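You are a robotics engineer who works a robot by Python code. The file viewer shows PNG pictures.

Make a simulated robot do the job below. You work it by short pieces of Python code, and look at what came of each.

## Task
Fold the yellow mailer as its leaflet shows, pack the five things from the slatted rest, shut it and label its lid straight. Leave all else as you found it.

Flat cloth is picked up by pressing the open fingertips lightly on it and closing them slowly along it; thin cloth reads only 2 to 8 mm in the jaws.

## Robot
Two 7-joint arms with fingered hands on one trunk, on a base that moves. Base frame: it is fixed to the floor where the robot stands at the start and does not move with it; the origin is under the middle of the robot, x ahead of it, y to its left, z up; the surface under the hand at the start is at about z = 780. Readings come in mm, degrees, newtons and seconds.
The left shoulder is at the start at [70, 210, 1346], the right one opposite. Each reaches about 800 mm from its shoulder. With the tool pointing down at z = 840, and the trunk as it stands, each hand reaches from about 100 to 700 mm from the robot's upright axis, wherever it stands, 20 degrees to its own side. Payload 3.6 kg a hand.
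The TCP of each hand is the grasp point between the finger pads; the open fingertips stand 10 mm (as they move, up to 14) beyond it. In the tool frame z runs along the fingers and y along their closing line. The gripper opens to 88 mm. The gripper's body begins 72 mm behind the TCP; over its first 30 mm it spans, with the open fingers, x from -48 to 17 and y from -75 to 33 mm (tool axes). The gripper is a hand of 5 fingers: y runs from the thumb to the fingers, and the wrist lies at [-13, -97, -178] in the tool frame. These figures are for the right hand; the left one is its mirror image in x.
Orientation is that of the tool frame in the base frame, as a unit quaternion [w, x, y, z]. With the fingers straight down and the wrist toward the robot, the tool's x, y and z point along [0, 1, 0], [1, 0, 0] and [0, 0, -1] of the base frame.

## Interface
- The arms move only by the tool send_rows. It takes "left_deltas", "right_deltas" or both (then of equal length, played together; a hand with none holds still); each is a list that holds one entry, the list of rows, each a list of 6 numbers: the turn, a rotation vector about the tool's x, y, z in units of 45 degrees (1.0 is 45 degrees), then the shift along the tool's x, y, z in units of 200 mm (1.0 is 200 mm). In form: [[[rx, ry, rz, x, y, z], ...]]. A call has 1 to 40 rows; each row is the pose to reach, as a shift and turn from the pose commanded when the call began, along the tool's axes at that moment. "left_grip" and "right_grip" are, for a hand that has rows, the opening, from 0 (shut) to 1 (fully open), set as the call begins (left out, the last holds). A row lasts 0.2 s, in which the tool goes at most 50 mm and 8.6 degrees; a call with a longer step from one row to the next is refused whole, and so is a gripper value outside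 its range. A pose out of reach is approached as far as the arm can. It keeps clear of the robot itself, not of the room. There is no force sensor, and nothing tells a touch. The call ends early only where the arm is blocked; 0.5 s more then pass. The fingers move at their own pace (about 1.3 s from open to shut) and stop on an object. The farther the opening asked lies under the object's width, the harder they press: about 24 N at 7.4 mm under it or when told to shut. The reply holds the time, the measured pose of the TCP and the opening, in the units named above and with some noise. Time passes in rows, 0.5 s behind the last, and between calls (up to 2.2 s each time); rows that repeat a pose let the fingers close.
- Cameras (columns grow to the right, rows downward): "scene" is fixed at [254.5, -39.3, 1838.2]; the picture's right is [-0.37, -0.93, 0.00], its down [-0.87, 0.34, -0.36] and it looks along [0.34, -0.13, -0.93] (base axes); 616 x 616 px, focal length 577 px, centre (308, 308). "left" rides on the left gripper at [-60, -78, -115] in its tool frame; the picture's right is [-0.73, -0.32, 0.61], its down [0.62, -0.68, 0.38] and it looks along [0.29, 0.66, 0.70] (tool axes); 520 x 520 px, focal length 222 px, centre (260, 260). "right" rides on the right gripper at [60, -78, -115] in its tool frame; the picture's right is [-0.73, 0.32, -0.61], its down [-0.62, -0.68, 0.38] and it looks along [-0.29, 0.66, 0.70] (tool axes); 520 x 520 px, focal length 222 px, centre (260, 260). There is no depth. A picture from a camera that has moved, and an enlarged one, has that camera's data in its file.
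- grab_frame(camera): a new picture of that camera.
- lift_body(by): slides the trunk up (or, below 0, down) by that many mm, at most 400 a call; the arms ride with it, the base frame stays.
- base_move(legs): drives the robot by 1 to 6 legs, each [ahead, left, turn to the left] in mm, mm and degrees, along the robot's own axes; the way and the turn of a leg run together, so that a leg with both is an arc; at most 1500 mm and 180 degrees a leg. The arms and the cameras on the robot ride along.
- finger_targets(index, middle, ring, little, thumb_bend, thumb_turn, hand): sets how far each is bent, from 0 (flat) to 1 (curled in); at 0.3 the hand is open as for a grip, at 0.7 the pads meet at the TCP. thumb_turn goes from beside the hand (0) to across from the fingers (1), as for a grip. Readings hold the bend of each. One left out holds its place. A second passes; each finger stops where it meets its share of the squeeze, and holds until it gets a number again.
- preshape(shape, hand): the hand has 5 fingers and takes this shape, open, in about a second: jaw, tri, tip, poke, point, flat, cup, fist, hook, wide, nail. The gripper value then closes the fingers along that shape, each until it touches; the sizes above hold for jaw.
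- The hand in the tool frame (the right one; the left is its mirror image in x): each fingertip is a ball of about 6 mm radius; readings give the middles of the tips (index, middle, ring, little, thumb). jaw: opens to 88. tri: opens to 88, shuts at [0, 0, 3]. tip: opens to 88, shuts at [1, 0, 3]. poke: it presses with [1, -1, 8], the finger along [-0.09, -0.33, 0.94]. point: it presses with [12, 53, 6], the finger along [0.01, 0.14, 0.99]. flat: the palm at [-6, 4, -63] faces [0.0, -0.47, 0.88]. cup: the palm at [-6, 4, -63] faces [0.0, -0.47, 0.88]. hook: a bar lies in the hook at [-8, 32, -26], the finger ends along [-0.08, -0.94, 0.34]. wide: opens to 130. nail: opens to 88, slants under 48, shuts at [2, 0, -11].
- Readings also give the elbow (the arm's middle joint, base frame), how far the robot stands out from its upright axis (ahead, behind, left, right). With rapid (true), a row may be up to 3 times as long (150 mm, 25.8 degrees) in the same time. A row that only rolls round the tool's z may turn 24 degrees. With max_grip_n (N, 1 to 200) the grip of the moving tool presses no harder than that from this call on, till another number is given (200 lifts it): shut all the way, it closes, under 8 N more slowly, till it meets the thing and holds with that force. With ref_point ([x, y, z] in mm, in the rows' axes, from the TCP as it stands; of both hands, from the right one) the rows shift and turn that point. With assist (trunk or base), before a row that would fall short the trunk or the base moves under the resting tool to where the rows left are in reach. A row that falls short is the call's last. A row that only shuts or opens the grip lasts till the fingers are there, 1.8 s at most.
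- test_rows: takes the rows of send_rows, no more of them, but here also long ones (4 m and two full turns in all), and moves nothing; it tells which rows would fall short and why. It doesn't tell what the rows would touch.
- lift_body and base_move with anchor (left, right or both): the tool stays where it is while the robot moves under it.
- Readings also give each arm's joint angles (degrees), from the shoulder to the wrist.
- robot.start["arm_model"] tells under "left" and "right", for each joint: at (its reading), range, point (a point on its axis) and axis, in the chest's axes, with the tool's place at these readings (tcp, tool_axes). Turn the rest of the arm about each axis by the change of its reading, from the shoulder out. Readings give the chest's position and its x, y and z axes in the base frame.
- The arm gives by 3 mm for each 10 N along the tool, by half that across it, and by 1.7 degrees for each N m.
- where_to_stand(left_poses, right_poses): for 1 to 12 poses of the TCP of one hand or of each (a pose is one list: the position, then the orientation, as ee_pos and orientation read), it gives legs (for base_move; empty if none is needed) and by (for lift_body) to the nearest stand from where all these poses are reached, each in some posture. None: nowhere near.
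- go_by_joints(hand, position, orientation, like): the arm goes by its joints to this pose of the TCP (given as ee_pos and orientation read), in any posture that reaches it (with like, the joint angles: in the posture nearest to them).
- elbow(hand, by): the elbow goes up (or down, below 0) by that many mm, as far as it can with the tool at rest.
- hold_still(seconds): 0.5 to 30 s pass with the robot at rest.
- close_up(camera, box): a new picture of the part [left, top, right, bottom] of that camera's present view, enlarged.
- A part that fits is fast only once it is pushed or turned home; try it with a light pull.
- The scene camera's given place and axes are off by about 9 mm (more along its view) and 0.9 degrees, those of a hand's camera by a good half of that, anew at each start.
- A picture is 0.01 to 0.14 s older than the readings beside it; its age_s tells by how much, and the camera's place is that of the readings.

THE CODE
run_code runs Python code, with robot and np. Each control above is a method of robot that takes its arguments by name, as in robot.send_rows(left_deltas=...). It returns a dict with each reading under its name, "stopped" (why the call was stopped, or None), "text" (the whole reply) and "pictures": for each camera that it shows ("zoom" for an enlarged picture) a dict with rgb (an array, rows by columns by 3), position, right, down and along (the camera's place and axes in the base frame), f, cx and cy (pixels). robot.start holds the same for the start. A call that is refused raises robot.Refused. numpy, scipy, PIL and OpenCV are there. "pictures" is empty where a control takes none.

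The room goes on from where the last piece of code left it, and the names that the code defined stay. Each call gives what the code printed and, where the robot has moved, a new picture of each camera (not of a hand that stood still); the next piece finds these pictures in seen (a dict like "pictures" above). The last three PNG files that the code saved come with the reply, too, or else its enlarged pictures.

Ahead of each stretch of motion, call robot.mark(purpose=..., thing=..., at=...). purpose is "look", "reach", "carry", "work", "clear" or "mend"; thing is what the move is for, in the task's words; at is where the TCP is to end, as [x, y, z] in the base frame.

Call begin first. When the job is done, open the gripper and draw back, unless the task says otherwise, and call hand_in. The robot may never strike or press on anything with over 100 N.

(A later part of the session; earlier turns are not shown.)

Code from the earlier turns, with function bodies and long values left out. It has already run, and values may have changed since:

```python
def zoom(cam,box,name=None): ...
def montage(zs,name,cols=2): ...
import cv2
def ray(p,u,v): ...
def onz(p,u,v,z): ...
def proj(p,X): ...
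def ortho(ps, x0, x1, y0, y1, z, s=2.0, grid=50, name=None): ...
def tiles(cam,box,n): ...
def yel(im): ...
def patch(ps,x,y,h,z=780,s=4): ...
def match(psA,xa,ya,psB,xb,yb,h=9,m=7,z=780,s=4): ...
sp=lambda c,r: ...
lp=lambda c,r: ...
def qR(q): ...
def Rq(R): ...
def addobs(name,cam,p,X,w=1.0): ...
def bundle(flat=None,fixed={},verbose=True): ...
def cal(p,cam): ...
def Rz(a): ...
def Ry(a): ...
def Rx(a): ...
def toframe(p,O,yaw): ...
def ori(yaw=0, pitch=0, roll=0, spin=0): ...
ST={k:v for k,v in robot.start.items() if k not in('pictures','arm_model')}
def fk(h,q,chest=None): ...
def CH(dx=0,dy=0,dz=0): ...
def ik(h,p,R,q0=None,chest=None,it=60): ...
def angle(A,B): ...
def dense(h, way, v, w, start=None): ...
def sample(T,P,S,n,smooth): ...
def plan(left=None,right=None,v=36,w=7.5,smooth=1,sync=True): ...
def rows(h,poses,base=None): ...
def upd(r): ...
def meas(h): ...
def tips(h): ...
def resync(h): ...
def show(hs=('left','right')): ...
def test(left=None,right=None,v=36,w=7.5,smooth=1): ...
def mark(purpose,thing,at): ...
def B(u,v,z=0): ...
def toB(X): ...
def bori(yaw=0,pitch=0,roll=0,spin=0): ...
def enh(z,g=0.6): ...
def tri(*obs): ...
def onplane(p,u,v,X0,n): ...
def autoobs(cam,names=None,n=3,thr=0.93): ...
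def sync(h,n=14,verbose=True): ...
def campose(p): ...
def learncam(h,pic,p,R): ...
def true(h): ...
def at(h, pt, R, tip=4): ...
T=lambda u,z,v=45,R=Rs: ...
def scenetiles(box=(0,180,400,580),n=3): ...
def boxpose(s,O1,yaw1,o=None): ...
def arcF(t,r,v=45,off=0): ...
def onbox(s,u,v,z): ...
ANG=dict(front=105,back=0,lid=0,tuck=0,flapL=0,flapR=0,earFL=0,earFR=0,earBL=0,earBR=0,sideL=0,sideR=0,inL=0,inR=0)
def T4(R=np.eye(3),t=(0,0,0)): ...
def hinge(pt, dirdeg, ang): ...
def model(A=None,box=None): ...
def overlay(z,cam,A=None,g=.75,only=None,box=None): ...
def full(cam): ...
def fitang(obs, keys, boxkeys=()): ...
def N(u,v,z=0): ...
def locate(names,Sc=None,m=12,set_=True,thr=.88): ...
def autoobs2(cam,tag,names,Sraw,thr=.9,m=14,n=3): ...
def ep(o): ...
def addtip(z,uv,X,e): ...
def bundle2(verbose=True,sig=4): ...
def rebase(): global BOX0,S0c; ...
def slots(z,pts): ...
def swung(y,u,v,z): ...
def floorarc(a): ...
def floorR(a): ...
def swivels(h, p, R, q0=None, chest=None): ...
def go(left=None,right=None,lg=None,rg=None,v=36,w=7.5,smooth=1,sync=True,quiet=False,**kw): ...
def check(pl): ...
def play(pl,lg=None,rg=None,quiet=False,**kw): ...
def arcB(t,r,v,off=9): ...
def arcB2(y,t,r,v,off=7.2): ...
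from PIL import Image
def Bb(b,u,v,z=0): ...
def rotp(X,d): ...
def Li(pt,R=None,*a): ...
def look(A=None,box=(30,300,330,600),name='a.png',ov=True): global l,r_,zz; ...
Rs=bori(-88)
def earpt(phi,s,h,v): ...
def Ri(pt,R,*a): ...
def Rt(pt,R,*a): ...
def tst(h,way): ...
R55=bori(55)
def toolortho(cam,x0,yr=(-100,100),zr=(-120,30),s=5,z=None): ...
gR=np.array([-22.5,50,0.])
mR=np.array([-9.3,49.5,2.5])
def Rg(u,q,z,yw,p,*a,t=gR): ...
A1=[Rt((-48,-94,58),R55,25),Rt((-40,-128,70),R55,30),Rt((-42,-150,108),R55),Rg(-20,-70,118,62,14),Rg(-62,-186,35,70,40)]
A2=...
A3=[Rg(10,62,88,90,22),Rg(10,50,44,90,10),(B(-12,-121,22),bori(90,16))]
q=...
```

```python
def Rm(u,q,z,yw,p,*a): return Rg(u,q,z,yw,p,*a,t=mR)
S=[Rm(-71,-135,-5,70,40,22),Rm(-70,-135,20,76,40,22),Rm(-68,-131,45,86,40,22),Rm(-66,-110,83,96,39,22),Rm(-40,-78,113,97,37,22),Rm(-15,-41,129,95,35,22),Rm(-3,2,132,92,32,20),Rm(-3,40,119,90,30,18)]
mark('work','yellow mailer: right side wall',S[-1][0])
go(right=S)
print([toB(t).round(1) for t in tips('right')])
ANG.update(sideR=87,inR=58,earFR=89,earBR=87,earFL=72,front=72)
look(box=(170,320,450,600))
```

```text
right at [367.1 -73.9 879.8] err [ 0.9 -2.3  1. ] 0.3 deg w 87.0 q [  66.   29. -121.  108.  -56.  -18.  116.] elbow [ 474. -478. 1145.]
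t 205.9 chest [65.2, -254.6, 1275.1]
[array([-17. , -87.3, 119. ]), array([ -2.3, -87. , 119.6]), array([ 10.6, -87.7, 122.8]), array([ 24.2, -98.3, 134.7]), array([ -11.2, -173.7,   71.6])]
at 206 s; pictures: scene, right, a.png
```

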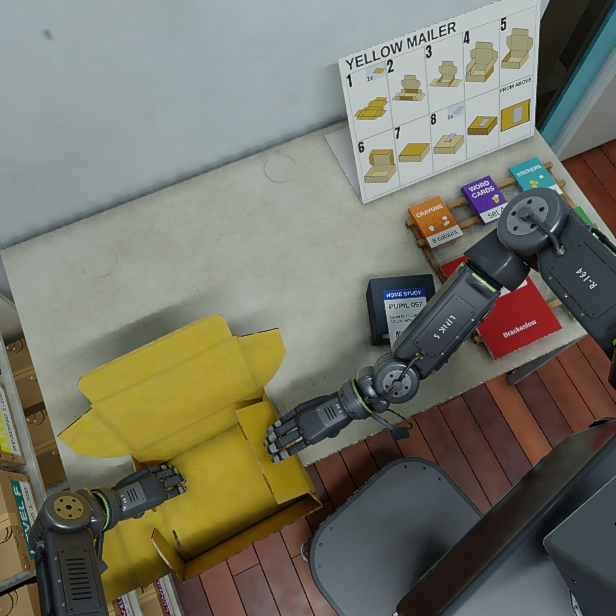

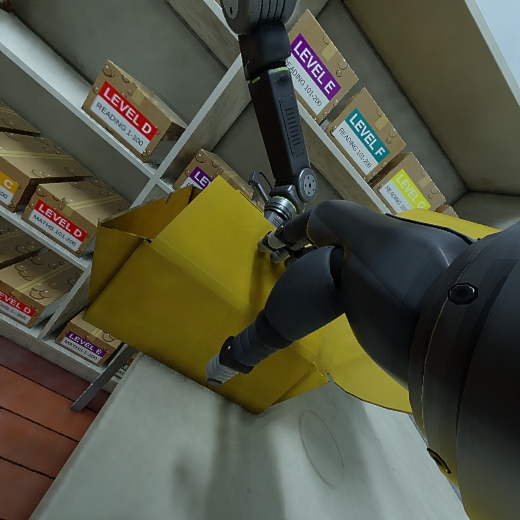

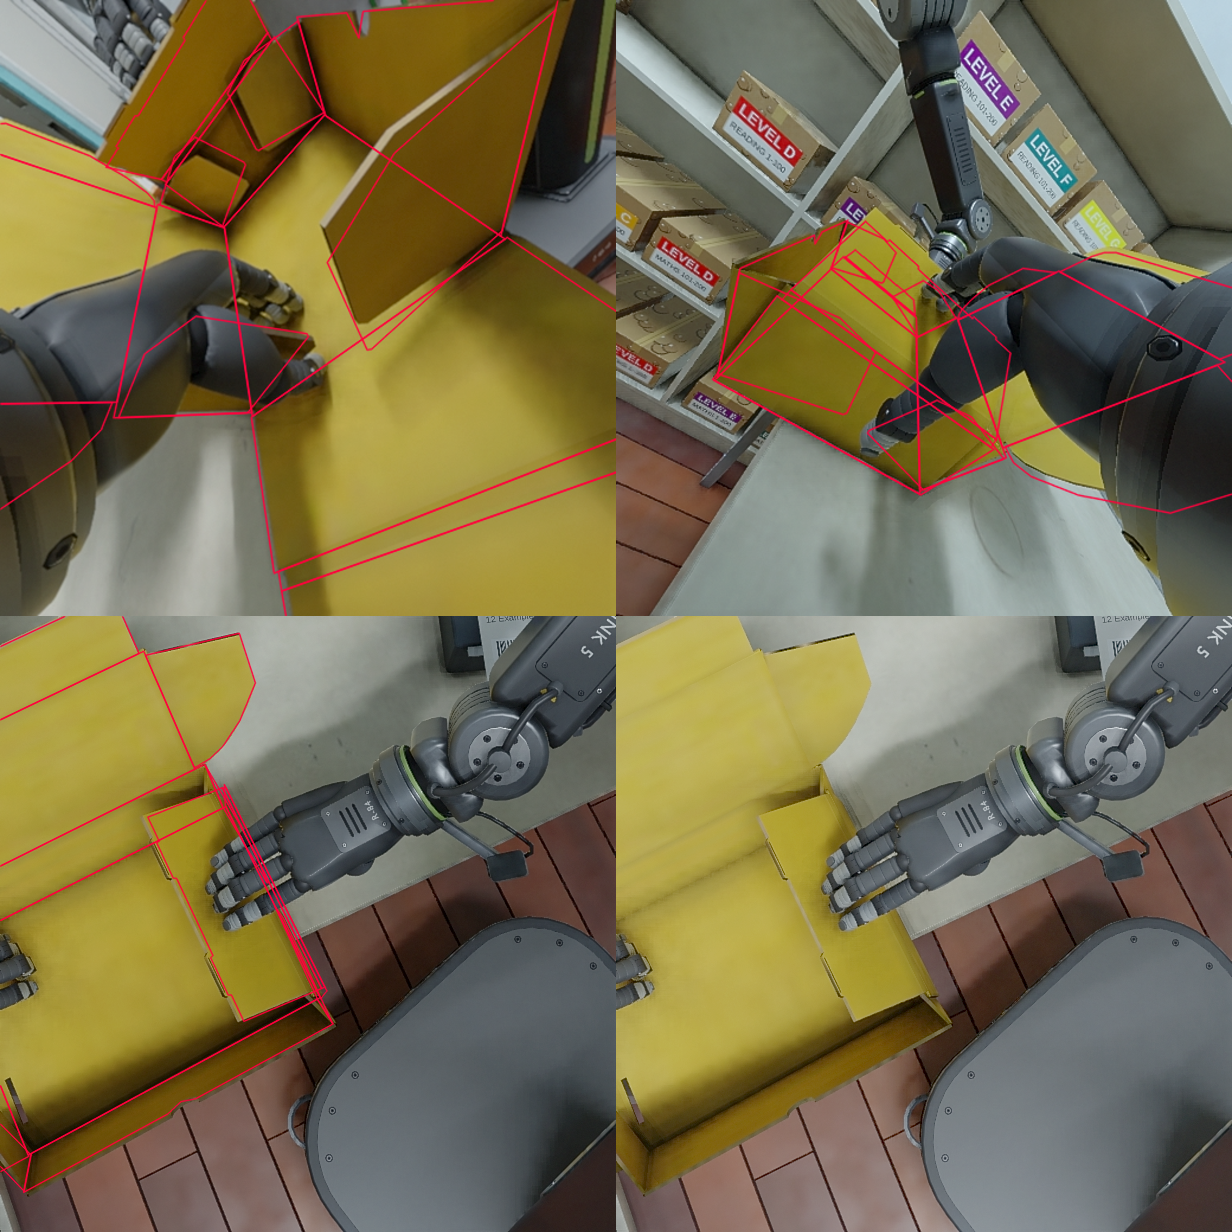

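```python
a=zoom('left',(60,0,300,240)); b=zoom('right',(70,150,350,430)); c=zoom('scene',(220,380,340,520))
montage([enh(a),enh(b),enh(c),overlay(b,'right')],'a.png')
```

```text
at 206 s; pictures: a.png
```

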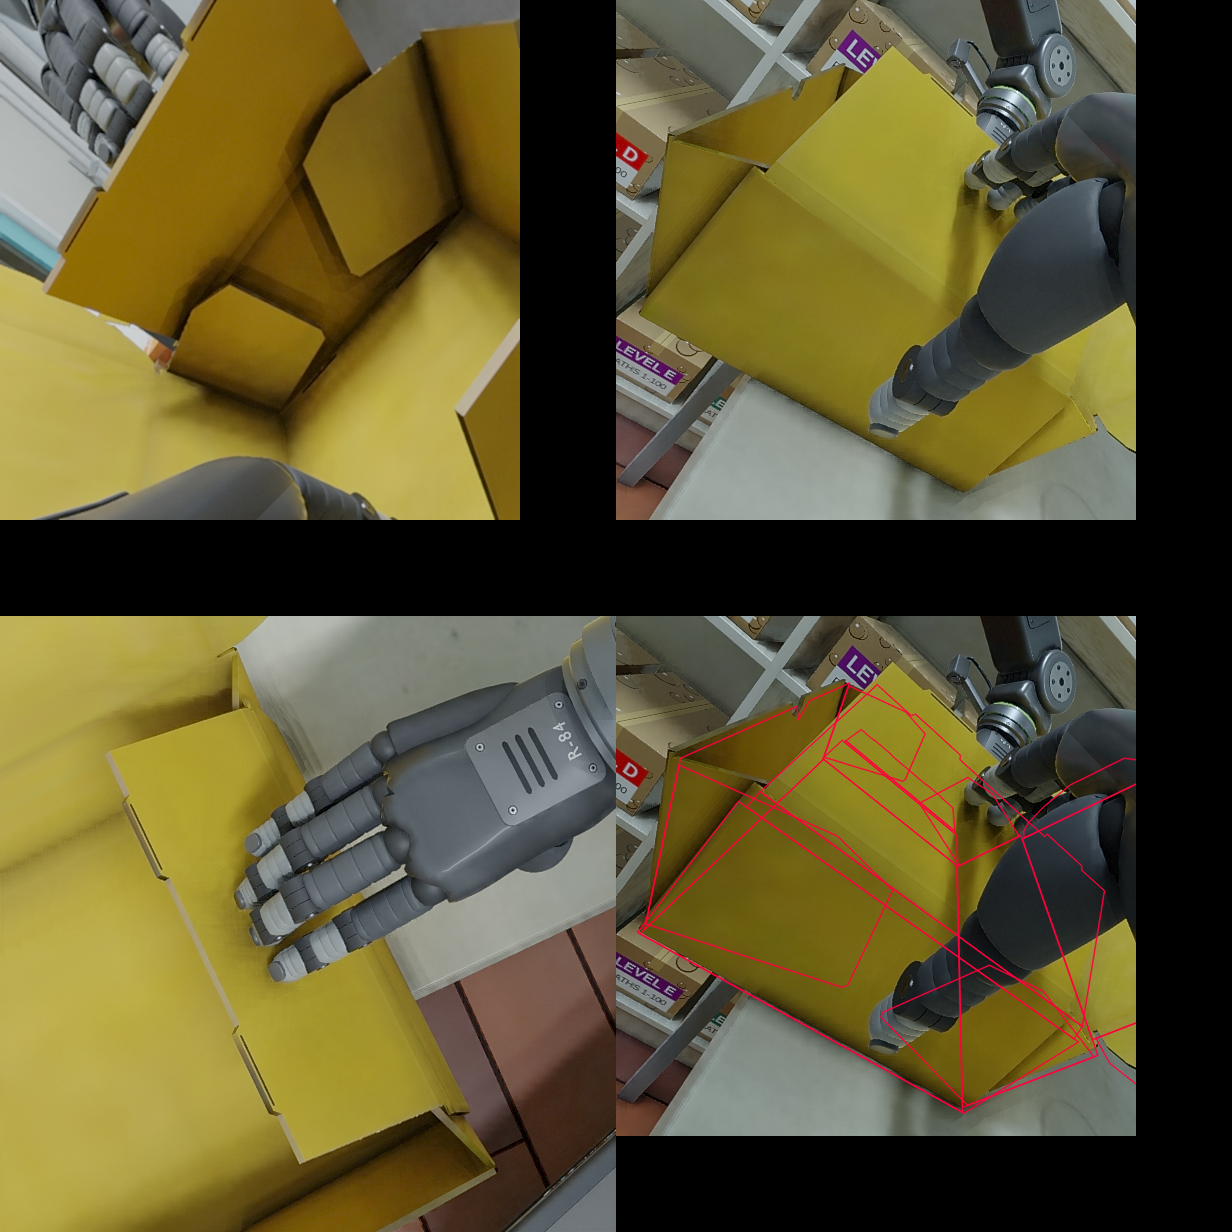

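```python
def pp(pic,cam,n,xy):
    Fr,_=model(); return proj(cal(pic,cam),(Fr[n]@np.r_[xy,[0]*(3-len(xy)),1])[None,:3])[0].round()
print(pp(c,'scene','inR',(72.5,79.5)),pp(c,'scene','inR',(72.5,-79.5)),pp(c,'scene','sideR',(75.5,86)),pp(a,'left','earFR',(81,57)),pp(a,'left','earFR',(81,-57)),pp(a,'left','earBR',(81,57)),pp(c,'scene','front',(75.5,122)))
```

```text
[120. 138.] [312. 547.] [273.  73.] [385. 364.] [286. 171.] [227. 251.] [490. 552.]
at 206 s; pictures: none, as the robot has not moved
```

```python
fitang([(c,'scene',(110,137),'inR',(72.5,79.5)),(c,'scene',(302,545),'inR',(72.5,-79.5)),(c,'scene',(466,494),'sideR',(75.5,-86)),(b,'right',(137,167),'sideR',(75.5,-86,-1.3)),(b,'right',(272,47),'inR',(72.5,-79.5,-1.3)),(a,'left',(47,291),'inR',(72.5,79.5,1.3))],['sideR','inR'])
fitang([(a,'left',(303,165),'earFR',(81,-57)),(a,'left',(356,275),'earFR',(80,-3)),(c,'scene',(495,553),'front',(75.5,122)),(b,'right',(52,135),'front',(75.5,122))],['front','earFR'])
fitang([(a,'left',(231,284),'earBR',(81,57)),(a,'left',(325,335),'earBR',(80,3)),(c,'scene',(236,35),'back',(75,-122))],['back','earBR'])
montage([overlay(a,'left'),overlay(b,'right'),overlay(c,'scene')],'a.png')
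```

```text
{'sideR': 93.1, 'inR': 43.8}  res [1.2 1.9 3.  4.1 2.5 2.3]
{'front': 69.2, 'earFR': 110.8}  res [0.7 2.9 2.8 0.9]
{'back': 73.7, 'earBR': 113.5}  res [1.1 1.  0.7]
at 206 s; pictures: a.png
```

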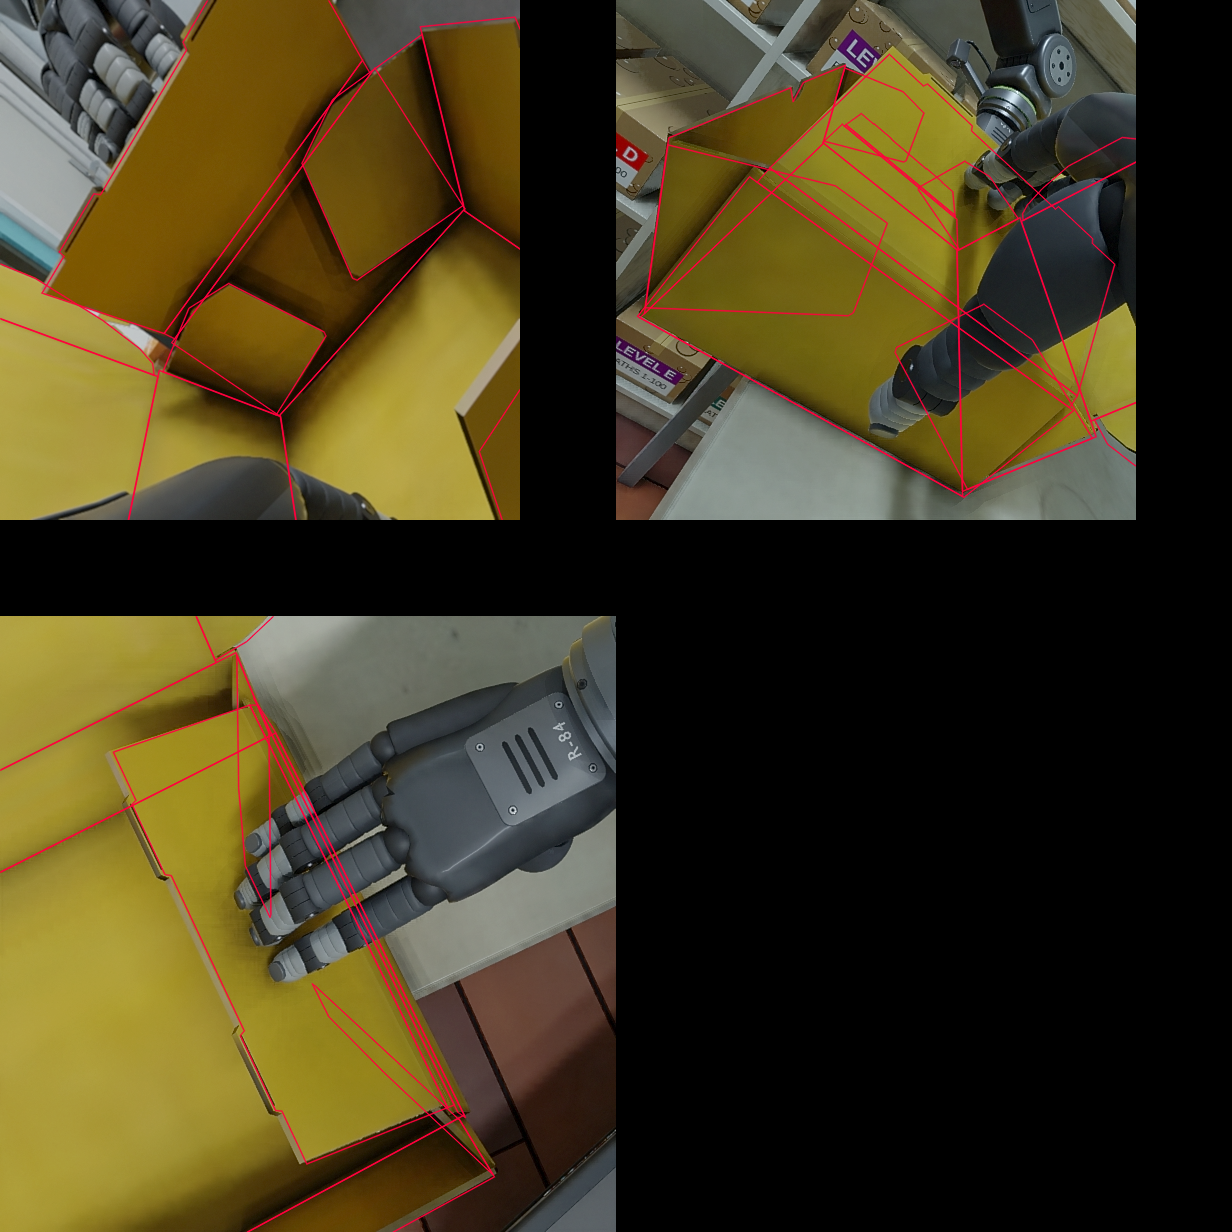

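```python
def Rw_(u,q,z,yw,p,w,*a): return Rg(u,q,z,yw,p,*a,t=np.array([-9.3,w/2+6,3.8]))
S=[Rw_(-3,44,106,90,27,56,12),Rw_(-3,50,94,90,24,56,12),Rw_(-3,52,84,90,23,56,12)]
mark('work','yellow mailer: right inner wall',S[-1][0])
go(right=S,rg=56/88)
print([toB(t).round(1)+[0,124.5,0] for t in tips('right')],ST['right_bend'])
ANG.update(sideR=88,inR=96,earFR=92,earBR=92)
def look2(A=None):
    global a,b,c
    a=zoom('left',(60,0,300,240)); b=zoom('right',(70,150,350,430)); c=zoom('scene',(220,380,340,520))
    montage([enh(a),enh(b),enh(c),overlay(c,'scene',A)],'a.png'); montage([overlay(a,'left',A),overlay(b,'right',A)],'b.png')
look2()
```

```text
right at [363.9 -51.6 866.2] err [-0.4 -3.2  9.6] 1.4 deg w 57.1 q [  72.   19. -128.  104.  -42.  -23.  113.] elbow [ 483. -420. 1165.]
t 207.6 chest [63.8, -256.4, 1274.5]
[array([-17.8,  47.1,  94.7]), array([-3.8, 48.9, 96. ]), array([10.9, 48.1, 98.5]), array([ 21.2,  41.9, 106.3]), array([-12.6, -14.3,  66.7])] [0.45, 0.44, 0.44, 0.46, 0.44, 0.99]
at 208 s; pictures: scene, right, a.png, b.png
```

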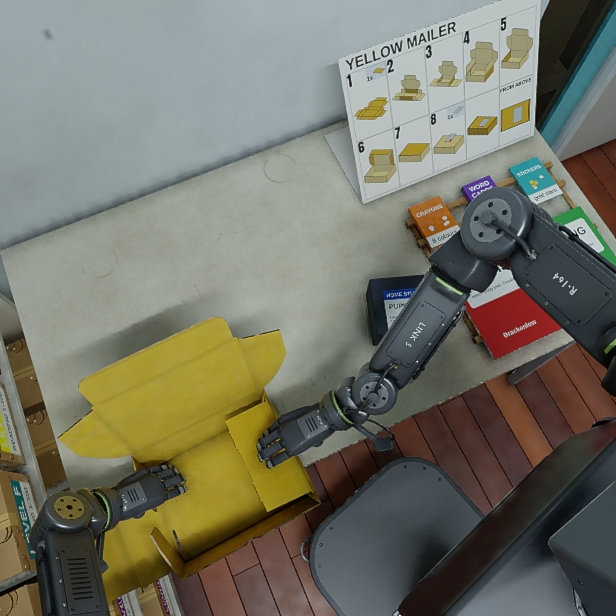

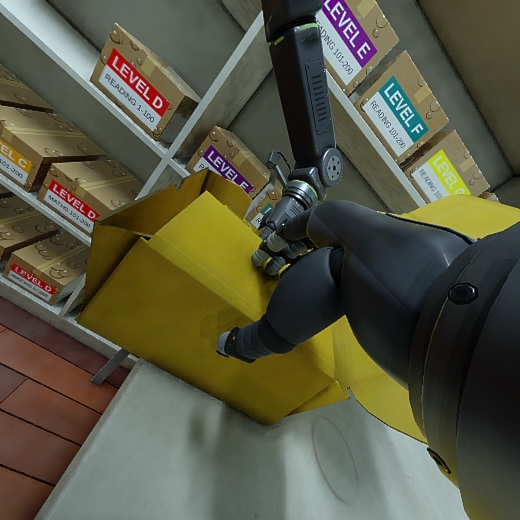

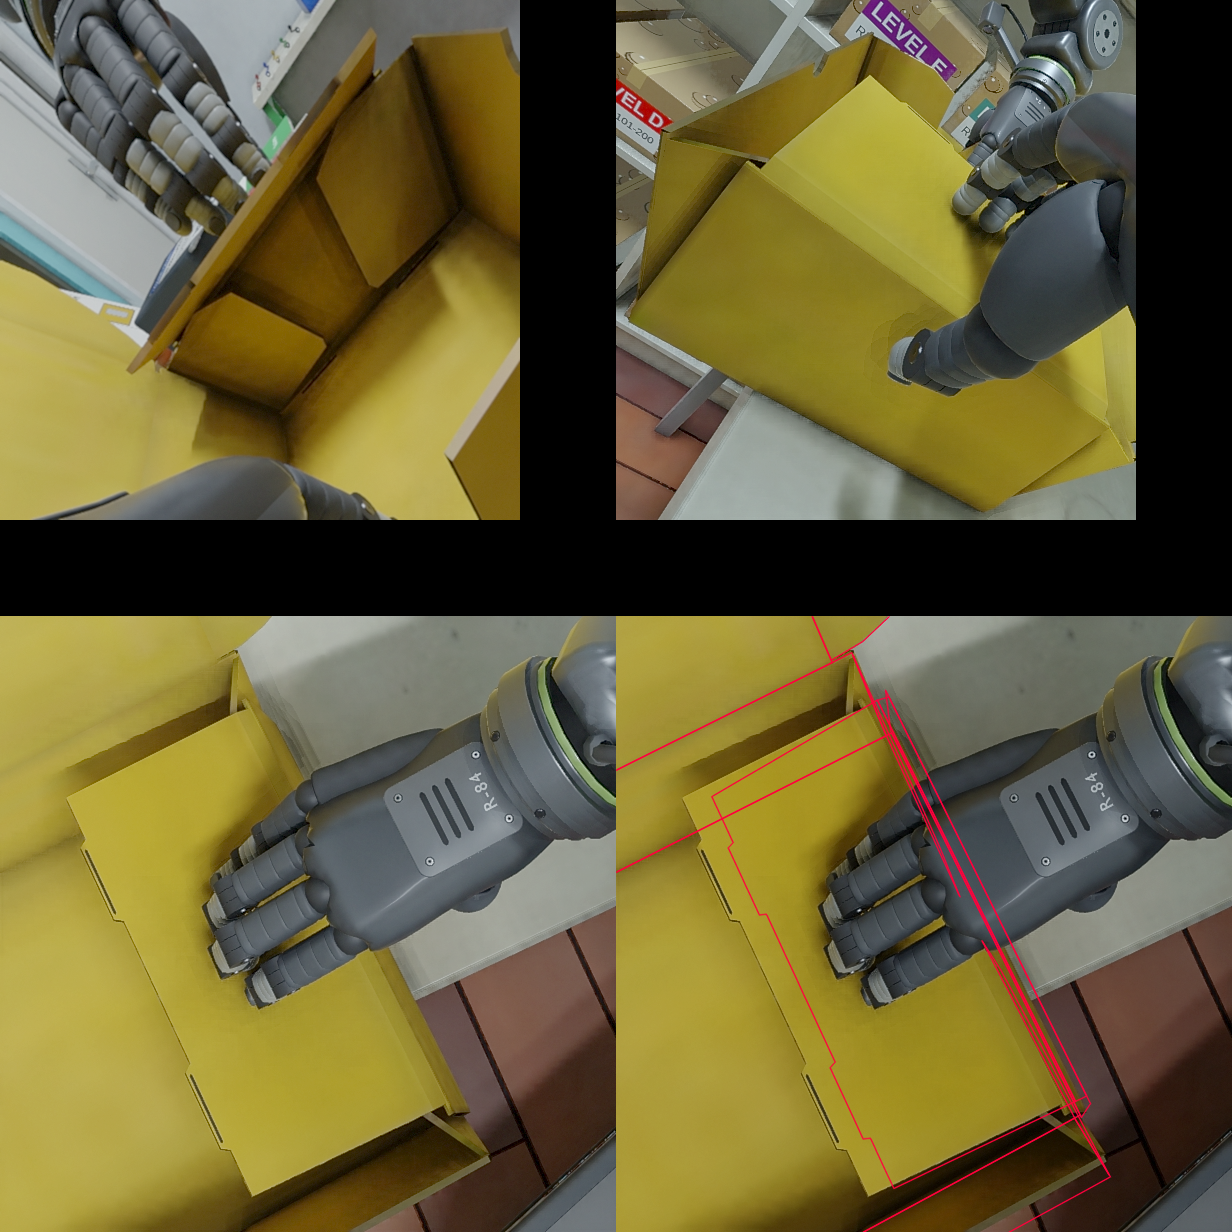

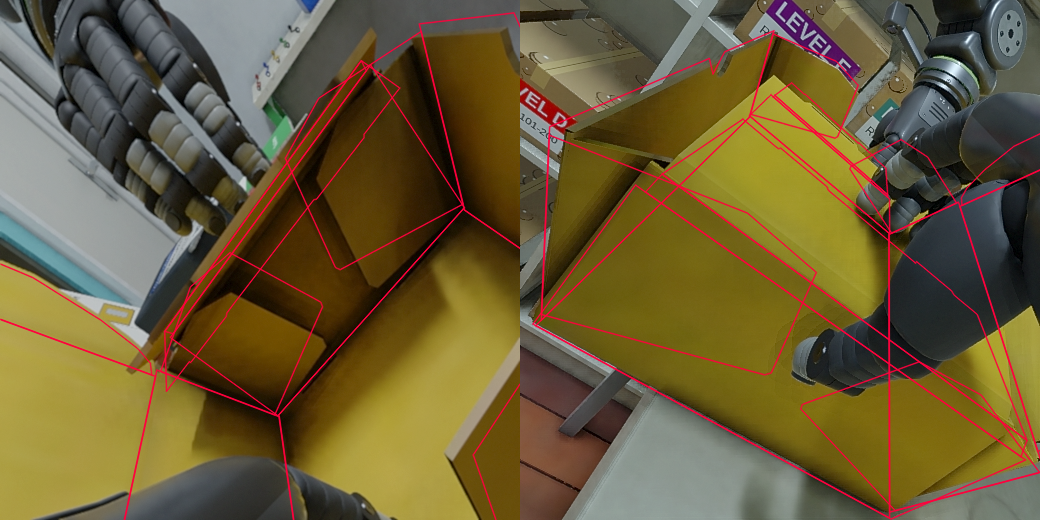

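```python
d1=zoom('right',(100,195,190,285)); d2=zoom('scene',(285,470,330,515)); d3=zoom('scene',(245,380,290,425)); d4=zoom('right',(290,340,380,430))
big=lambda z:np.array(Image.fromarray(enh(z,.6)).resize((616,616),Image.LANCZOS))
montage([big(d1),big(d2),big(d4),big(d3)],'a.png')
d5=zoom('left',(180,0,280,100)); d6=zoom('left',(100,100,220,220))
montage([np.array(Image.fromarray(enh(z,.45)).resize((616,616),Image.LANCZOS)) for z in (d5,d6)],'b.png')
fitang([(c,'scene',(67,184),'inR',(72.5,79.5,-1.3)),(c,'scene',(253,578),'inR',(72.5,-79.5,-1.3)),(c,'scene',(466,496),'sideR',(75.5,-86,-1.3)),(b,'right',(133,161),'sideR',(75.5,-86,-1.3)),(b,'right',(254,75),'inR',(72.5,-79.5,-1.3)),(a,'left',(130,368),'inR',(72.5,79.5,-1.3)),(a,'left',(373,30),'inR',(72.5,-79.5,-1.3))],['sideR','inR'])
fitang([(a,'left',(319,177),'earFR',(81,-57)),(a,'left',(372,287),'earFR',(80,-3)),(c,'scene',(488,545),'front',(75.5,122)),(b,'right',(47,131),'front',(75.5,122))],['front','earFR'])
fitang([(a,'left',(232,293),'earBR',(81,57)),(a,'left',(326,341),'earBR',(80,3)),(c,'scene',(236,36),'back',(75,-122))],['back','earBR'])
```

```text
{'sideR': 94.8, 'inR': 75.2}  res [1.8 1.5 3.8 3.7 3.7 3.7 1.9]
{'front': 72.8, 'earFR': 122.0}  res [1.6 2.1 1.6 0.8]
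{'back': 74.6, 'earBR': 117.3}  res [2.2 0.8 1.4]
at 208 s; pictures: a.png, b.png
```

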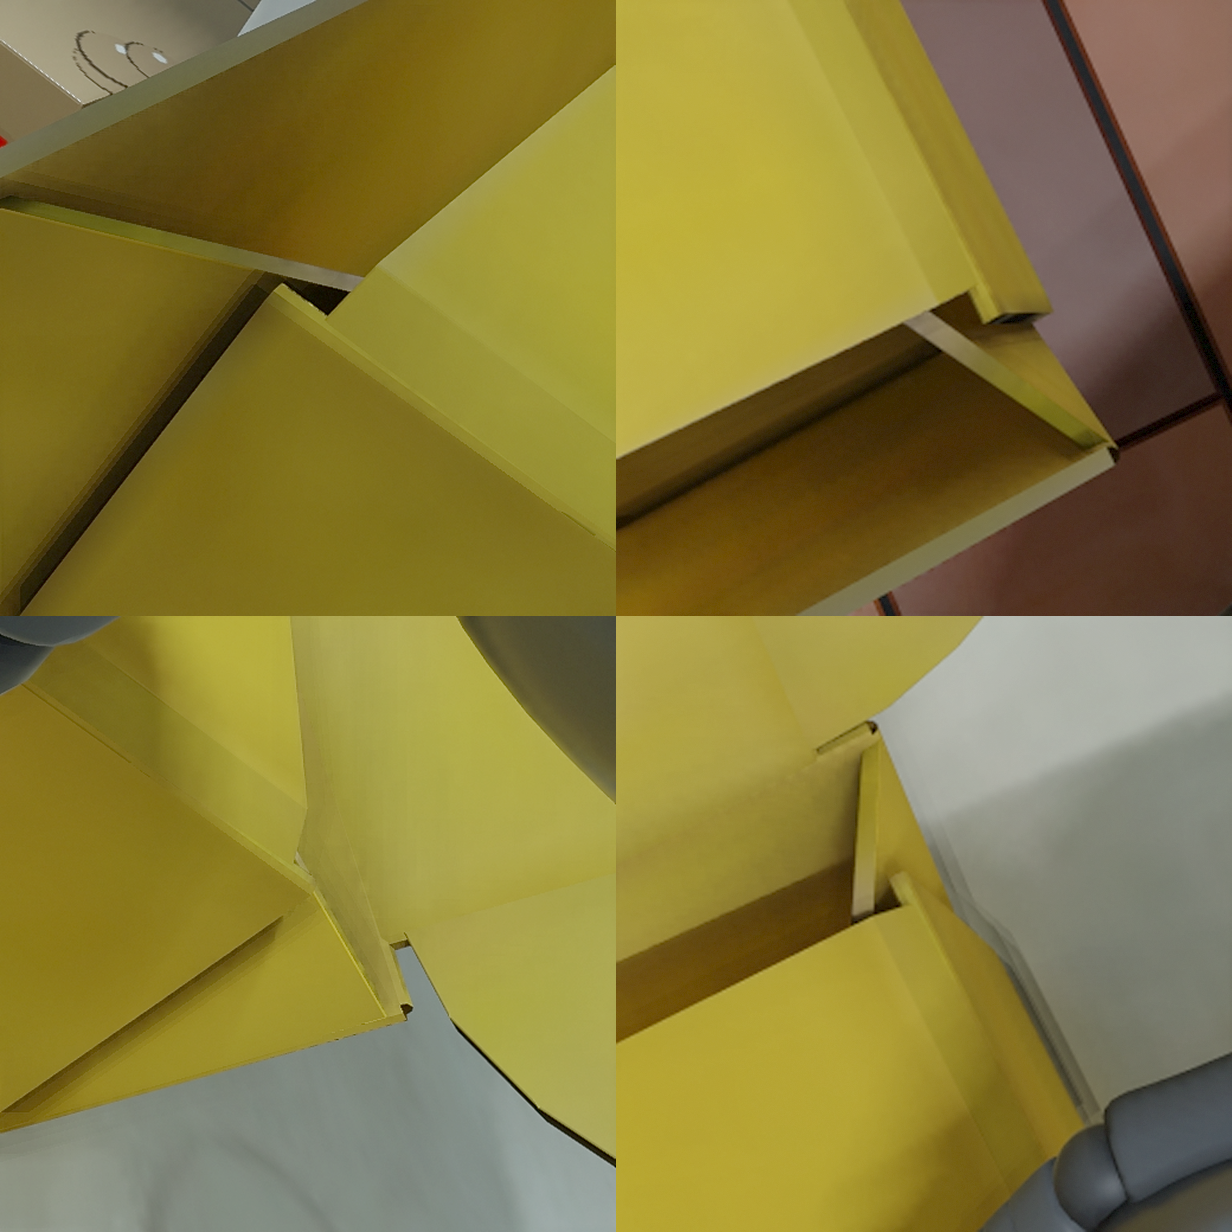

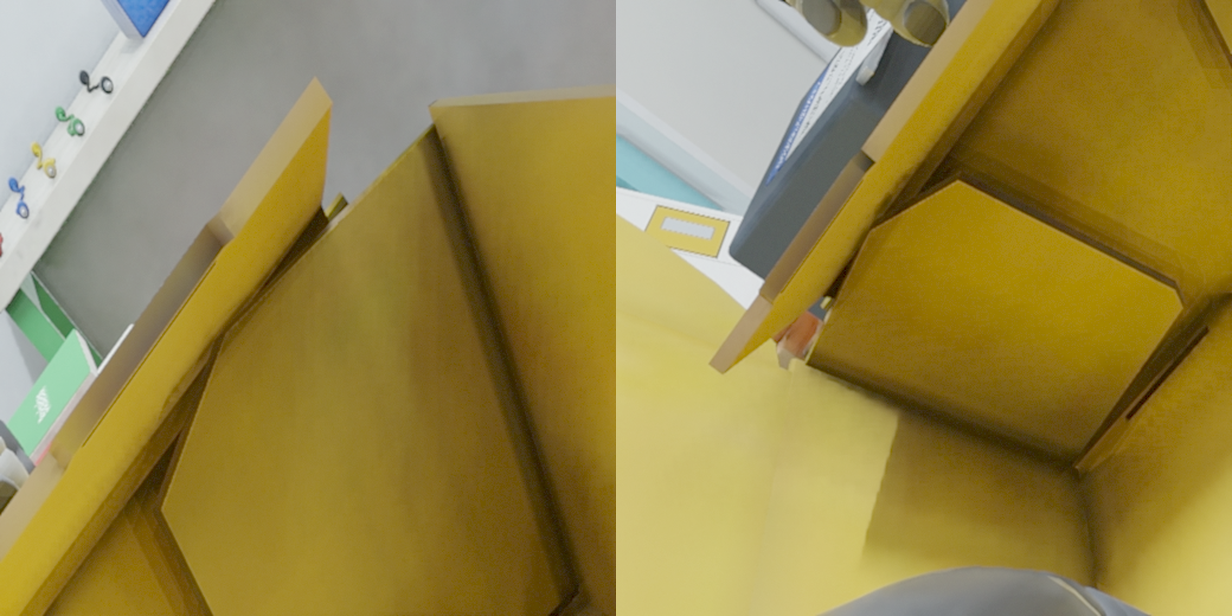

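```python
go(right=[Rw_(-3,51,79.5,90,23,56,4)])
print([toB(t).round(1)+[0,124.5,0] for t in tips('right')],ST['right_bend'])
look2()
```

```text
right at [365.1 -49.  863.7] err [ 0.7  0.4 11.6] 2.0 deg w 57.5 q [  71.   19. -128.  104.  -43.  -23.  112.] elbow [ 483. -420. 1164.]
t 208.9 chest [63.4, -256.6, 1274.5]
[array([-16.6,  51.9,  93.3]), array([-2.5, 51.2, 94.1]), array([12.4, 50.4, 96.4]), array([ 23.5,  45.1, 105. ]), array([-11.2, -11.6,  63.9])] [0.43, 0.44, 0.44, 0.46, 0.44, 0.99]
at 209 s; pictures: scene, a.png, b.png
```

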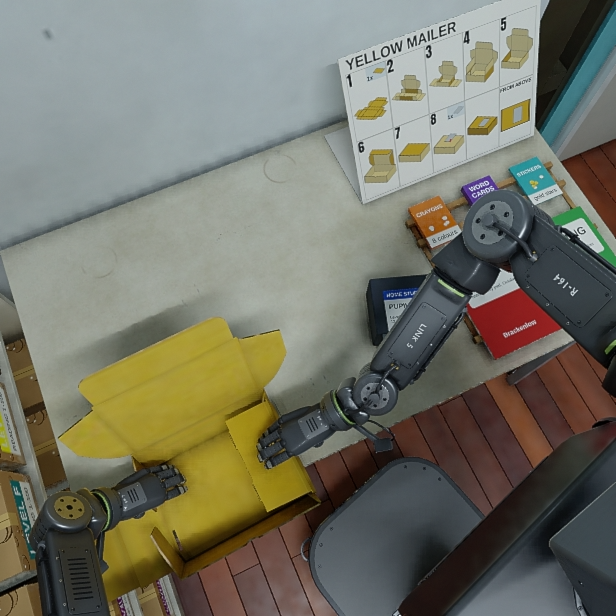

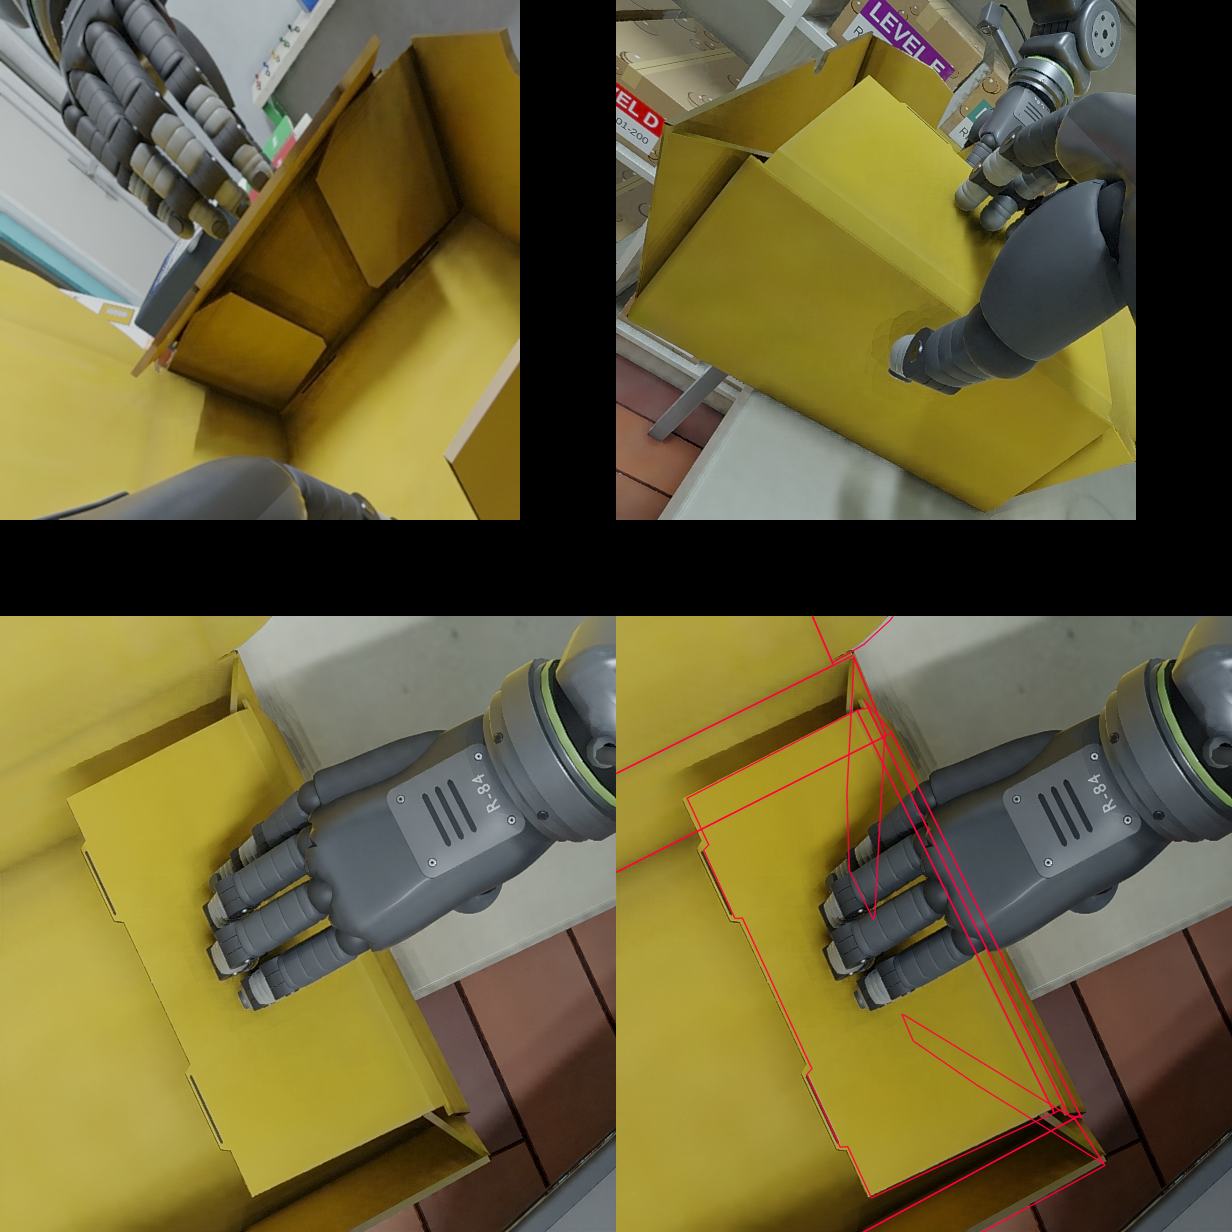

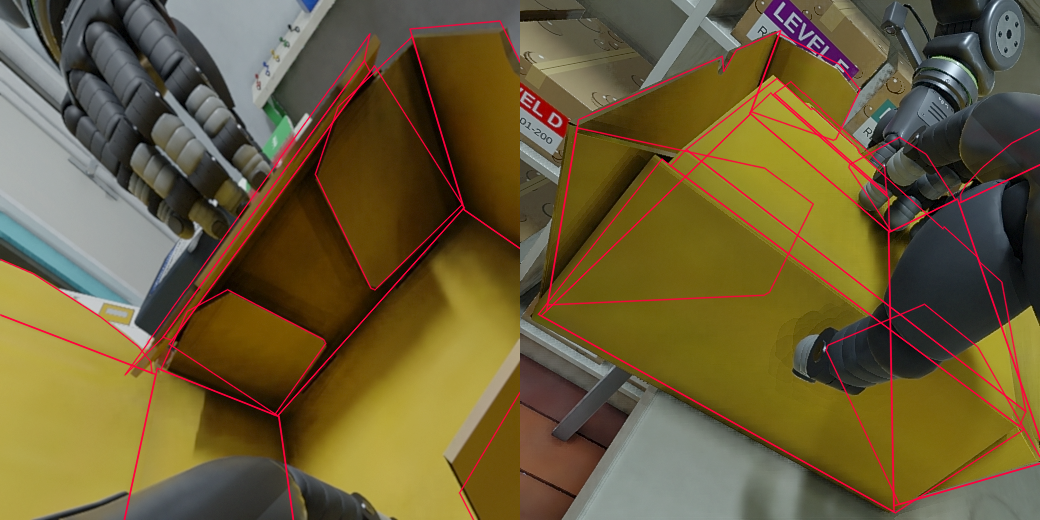

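```python
mark('mend','yellow mailer: back wall upright for the right inner wall',B(24.7,120,12))
go(left=[(B(27,121,20),Rs,12),(B(31,120,32),Rs,8)],right=[Rw_(-3,49,92,90,23,56,12),Rw_(-3,41,92.5,90,23,56,5)],lg=0.0,max_grip_n=200)
print(ST['left_bend'],[toB(t).round(1) for t in tips('left')])
print([toB(t).round(1)+[0,124.5,0] for t in tips('right')],ST['right_bend'])
ANG.update(sideR=88,inR=76)
look2()
```

```text
left at [389.  180.1 815.3] err [0.  0.4 0.9] 0.2 deg w 15.0 q [  40.   53.  -65.   68.  109.  -69. -104.] elbow [ 128.  231. 1126.]
right at [367.6 -57.2 866.4] err [2.4 2.2 1.3] 0.4 deg w 56.7 q [  74.   20. -129.  106.  -40.  -23.  111.] elbow [ 488. -426. 1173.]
t 211.5 chest [67.3, -252.4, 1275.3]
[0.69, 0.7, 0.7, 0.71, 0.56, 1.0] [array([ 25.7, 114.4,  29.2]), array([ 40.2, 114.9,  29.7]), array([ 53.9, 115.1,  32.8]), array([ 66.9, 116.2,  43.1]), array([ 30.1, 145.1,  31.4])]
[array([-14.5,  42.5,  95. ]), array([-1.2, 42.6, 94.2]), array([14.2, 42.5, 98. ]), array([ 24.9,  38.7, 107.6]), array([ -9.5, -20.5,  67.5])] [0.45, 0.44, 0.44, 0.45, 0.44, 0.99]
at 212 s; pictures: scene, right, left, a.png, b.png
```

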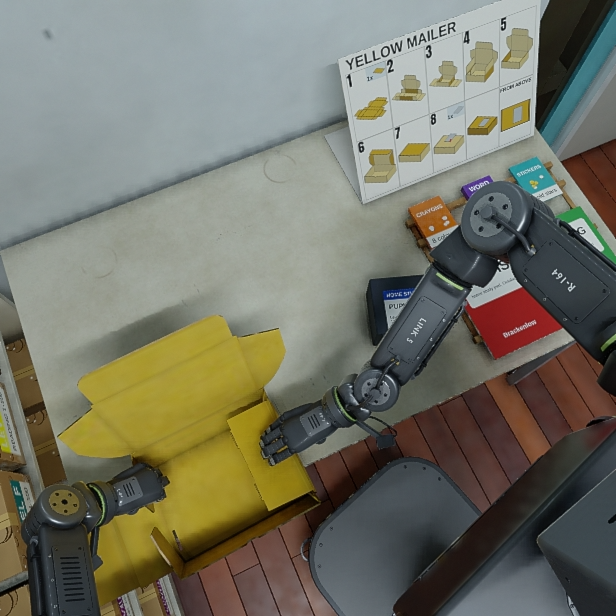

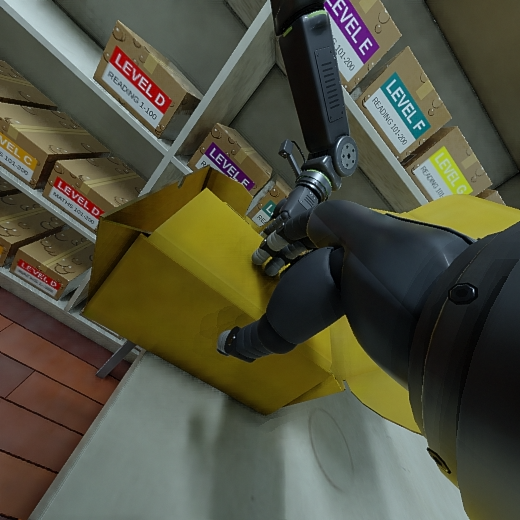

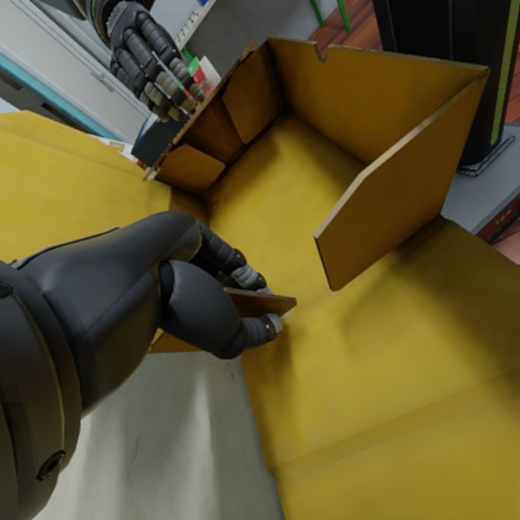

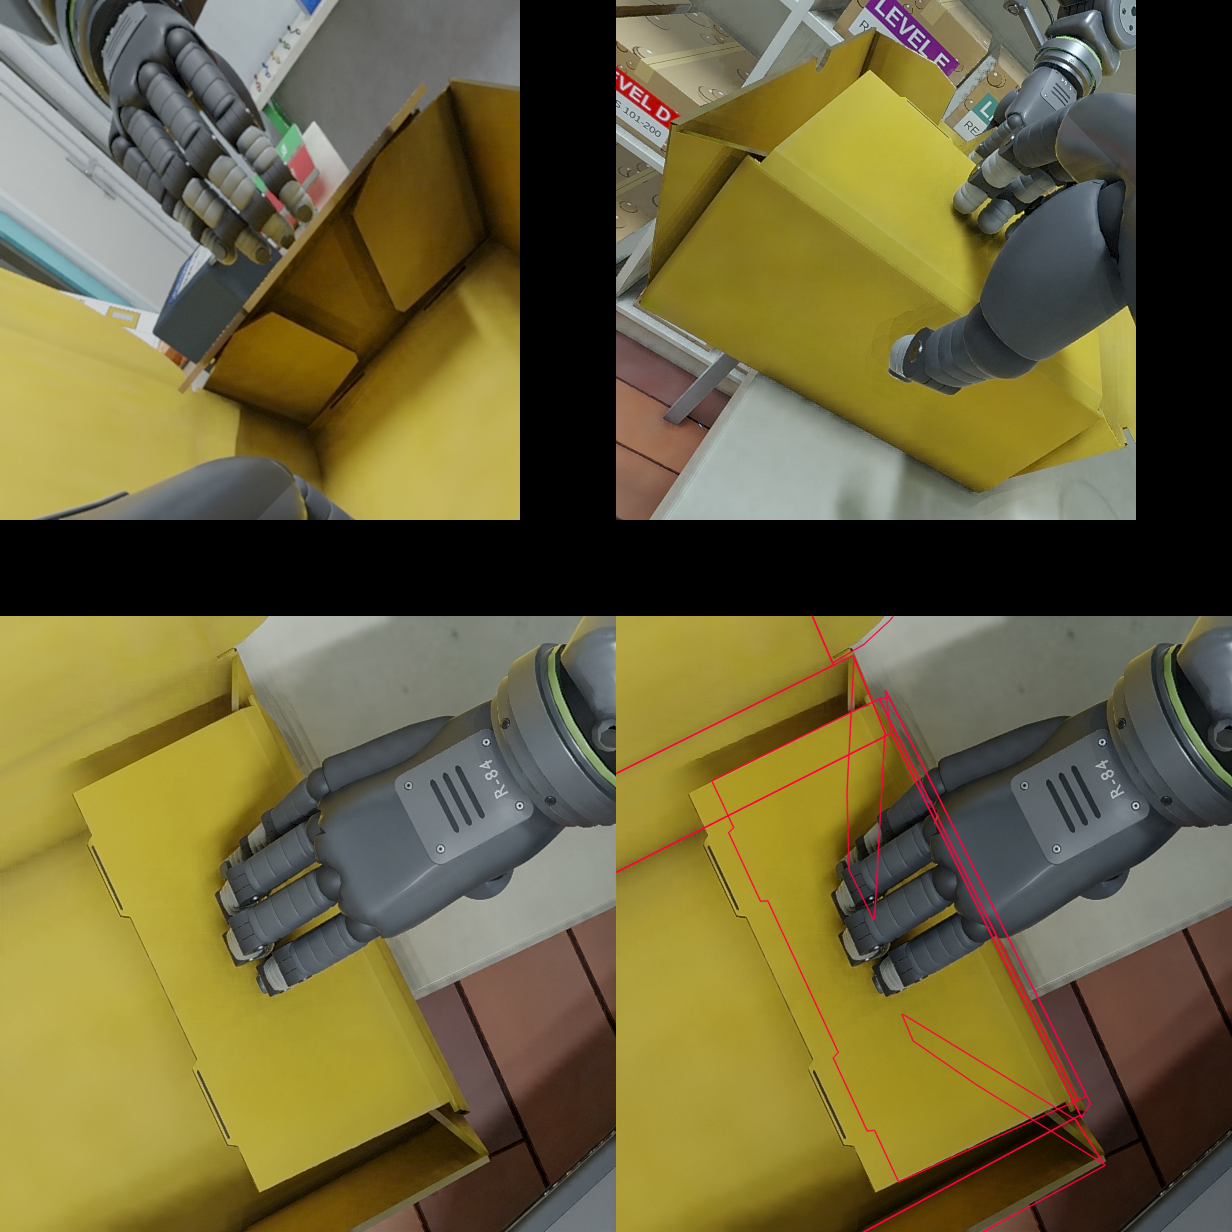

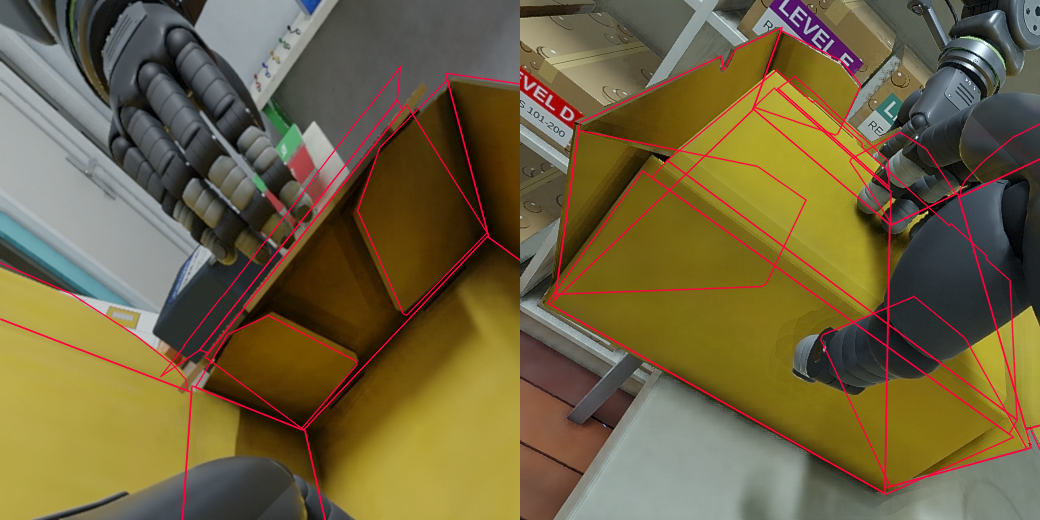

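```python
go(left=[(B(27,120,23),Rs,7),(B(24.5,120,13),Rs,7)])
show(['right'])
print(ST['left_bend'],[toB(t).round(1) for t in tips('left')])
print([toB(t).round(1)+[0,124.5,0] for t in tips('right')],ST['right_bend'])
ANG.update(sideR=93,inR=76,back=86,earBR=100)
look2()
```

```text
left at [383.6 178.1 798.6] err [ 1.1 -1.   3.2] 0.6 deg w 0.0 q [  40.   52.  -67.   66.  110.  -67. -107.] elbow [ 134.  226. 1124.]
t 213.4 chest [65.7, -254.3, 1273.9]
right at [366.9 -58.1 865.1] err [ 1.7  1.3 -0. ] 0.3 deg w 55.3 q [  74.   20. -129.  106.  -40.  -23.  111.] elbow [ 488. -426. 1173.]
t 213.4 chest [65.7, -254.3, 1273.9]
[0.71, 0.72, 0.72, 0.72, 0.64, 1.0] [array([ 20.5, 119.2,  14.3]), array([ 34.1, 119.3,  13.9]), array([ 49.4, 119.6,  17.6]), array([ 60.3, 118.5,  27.2]), array([ 25.5, 129.6,  15.3])]
[array([-15.3,  41.6,  93.7]), array([-1.6, 39.7, 92.8]), array([13.5, 41.7, 96.7]), array([ 24.1,  37.9, 106.2]), array([-10.3, -21.3,  66.2])] [0.45, 0.47, 0.44, 0.45, 0.44, 0.99]
at 213 s; pictures: scene, left, a.png, b.png
```

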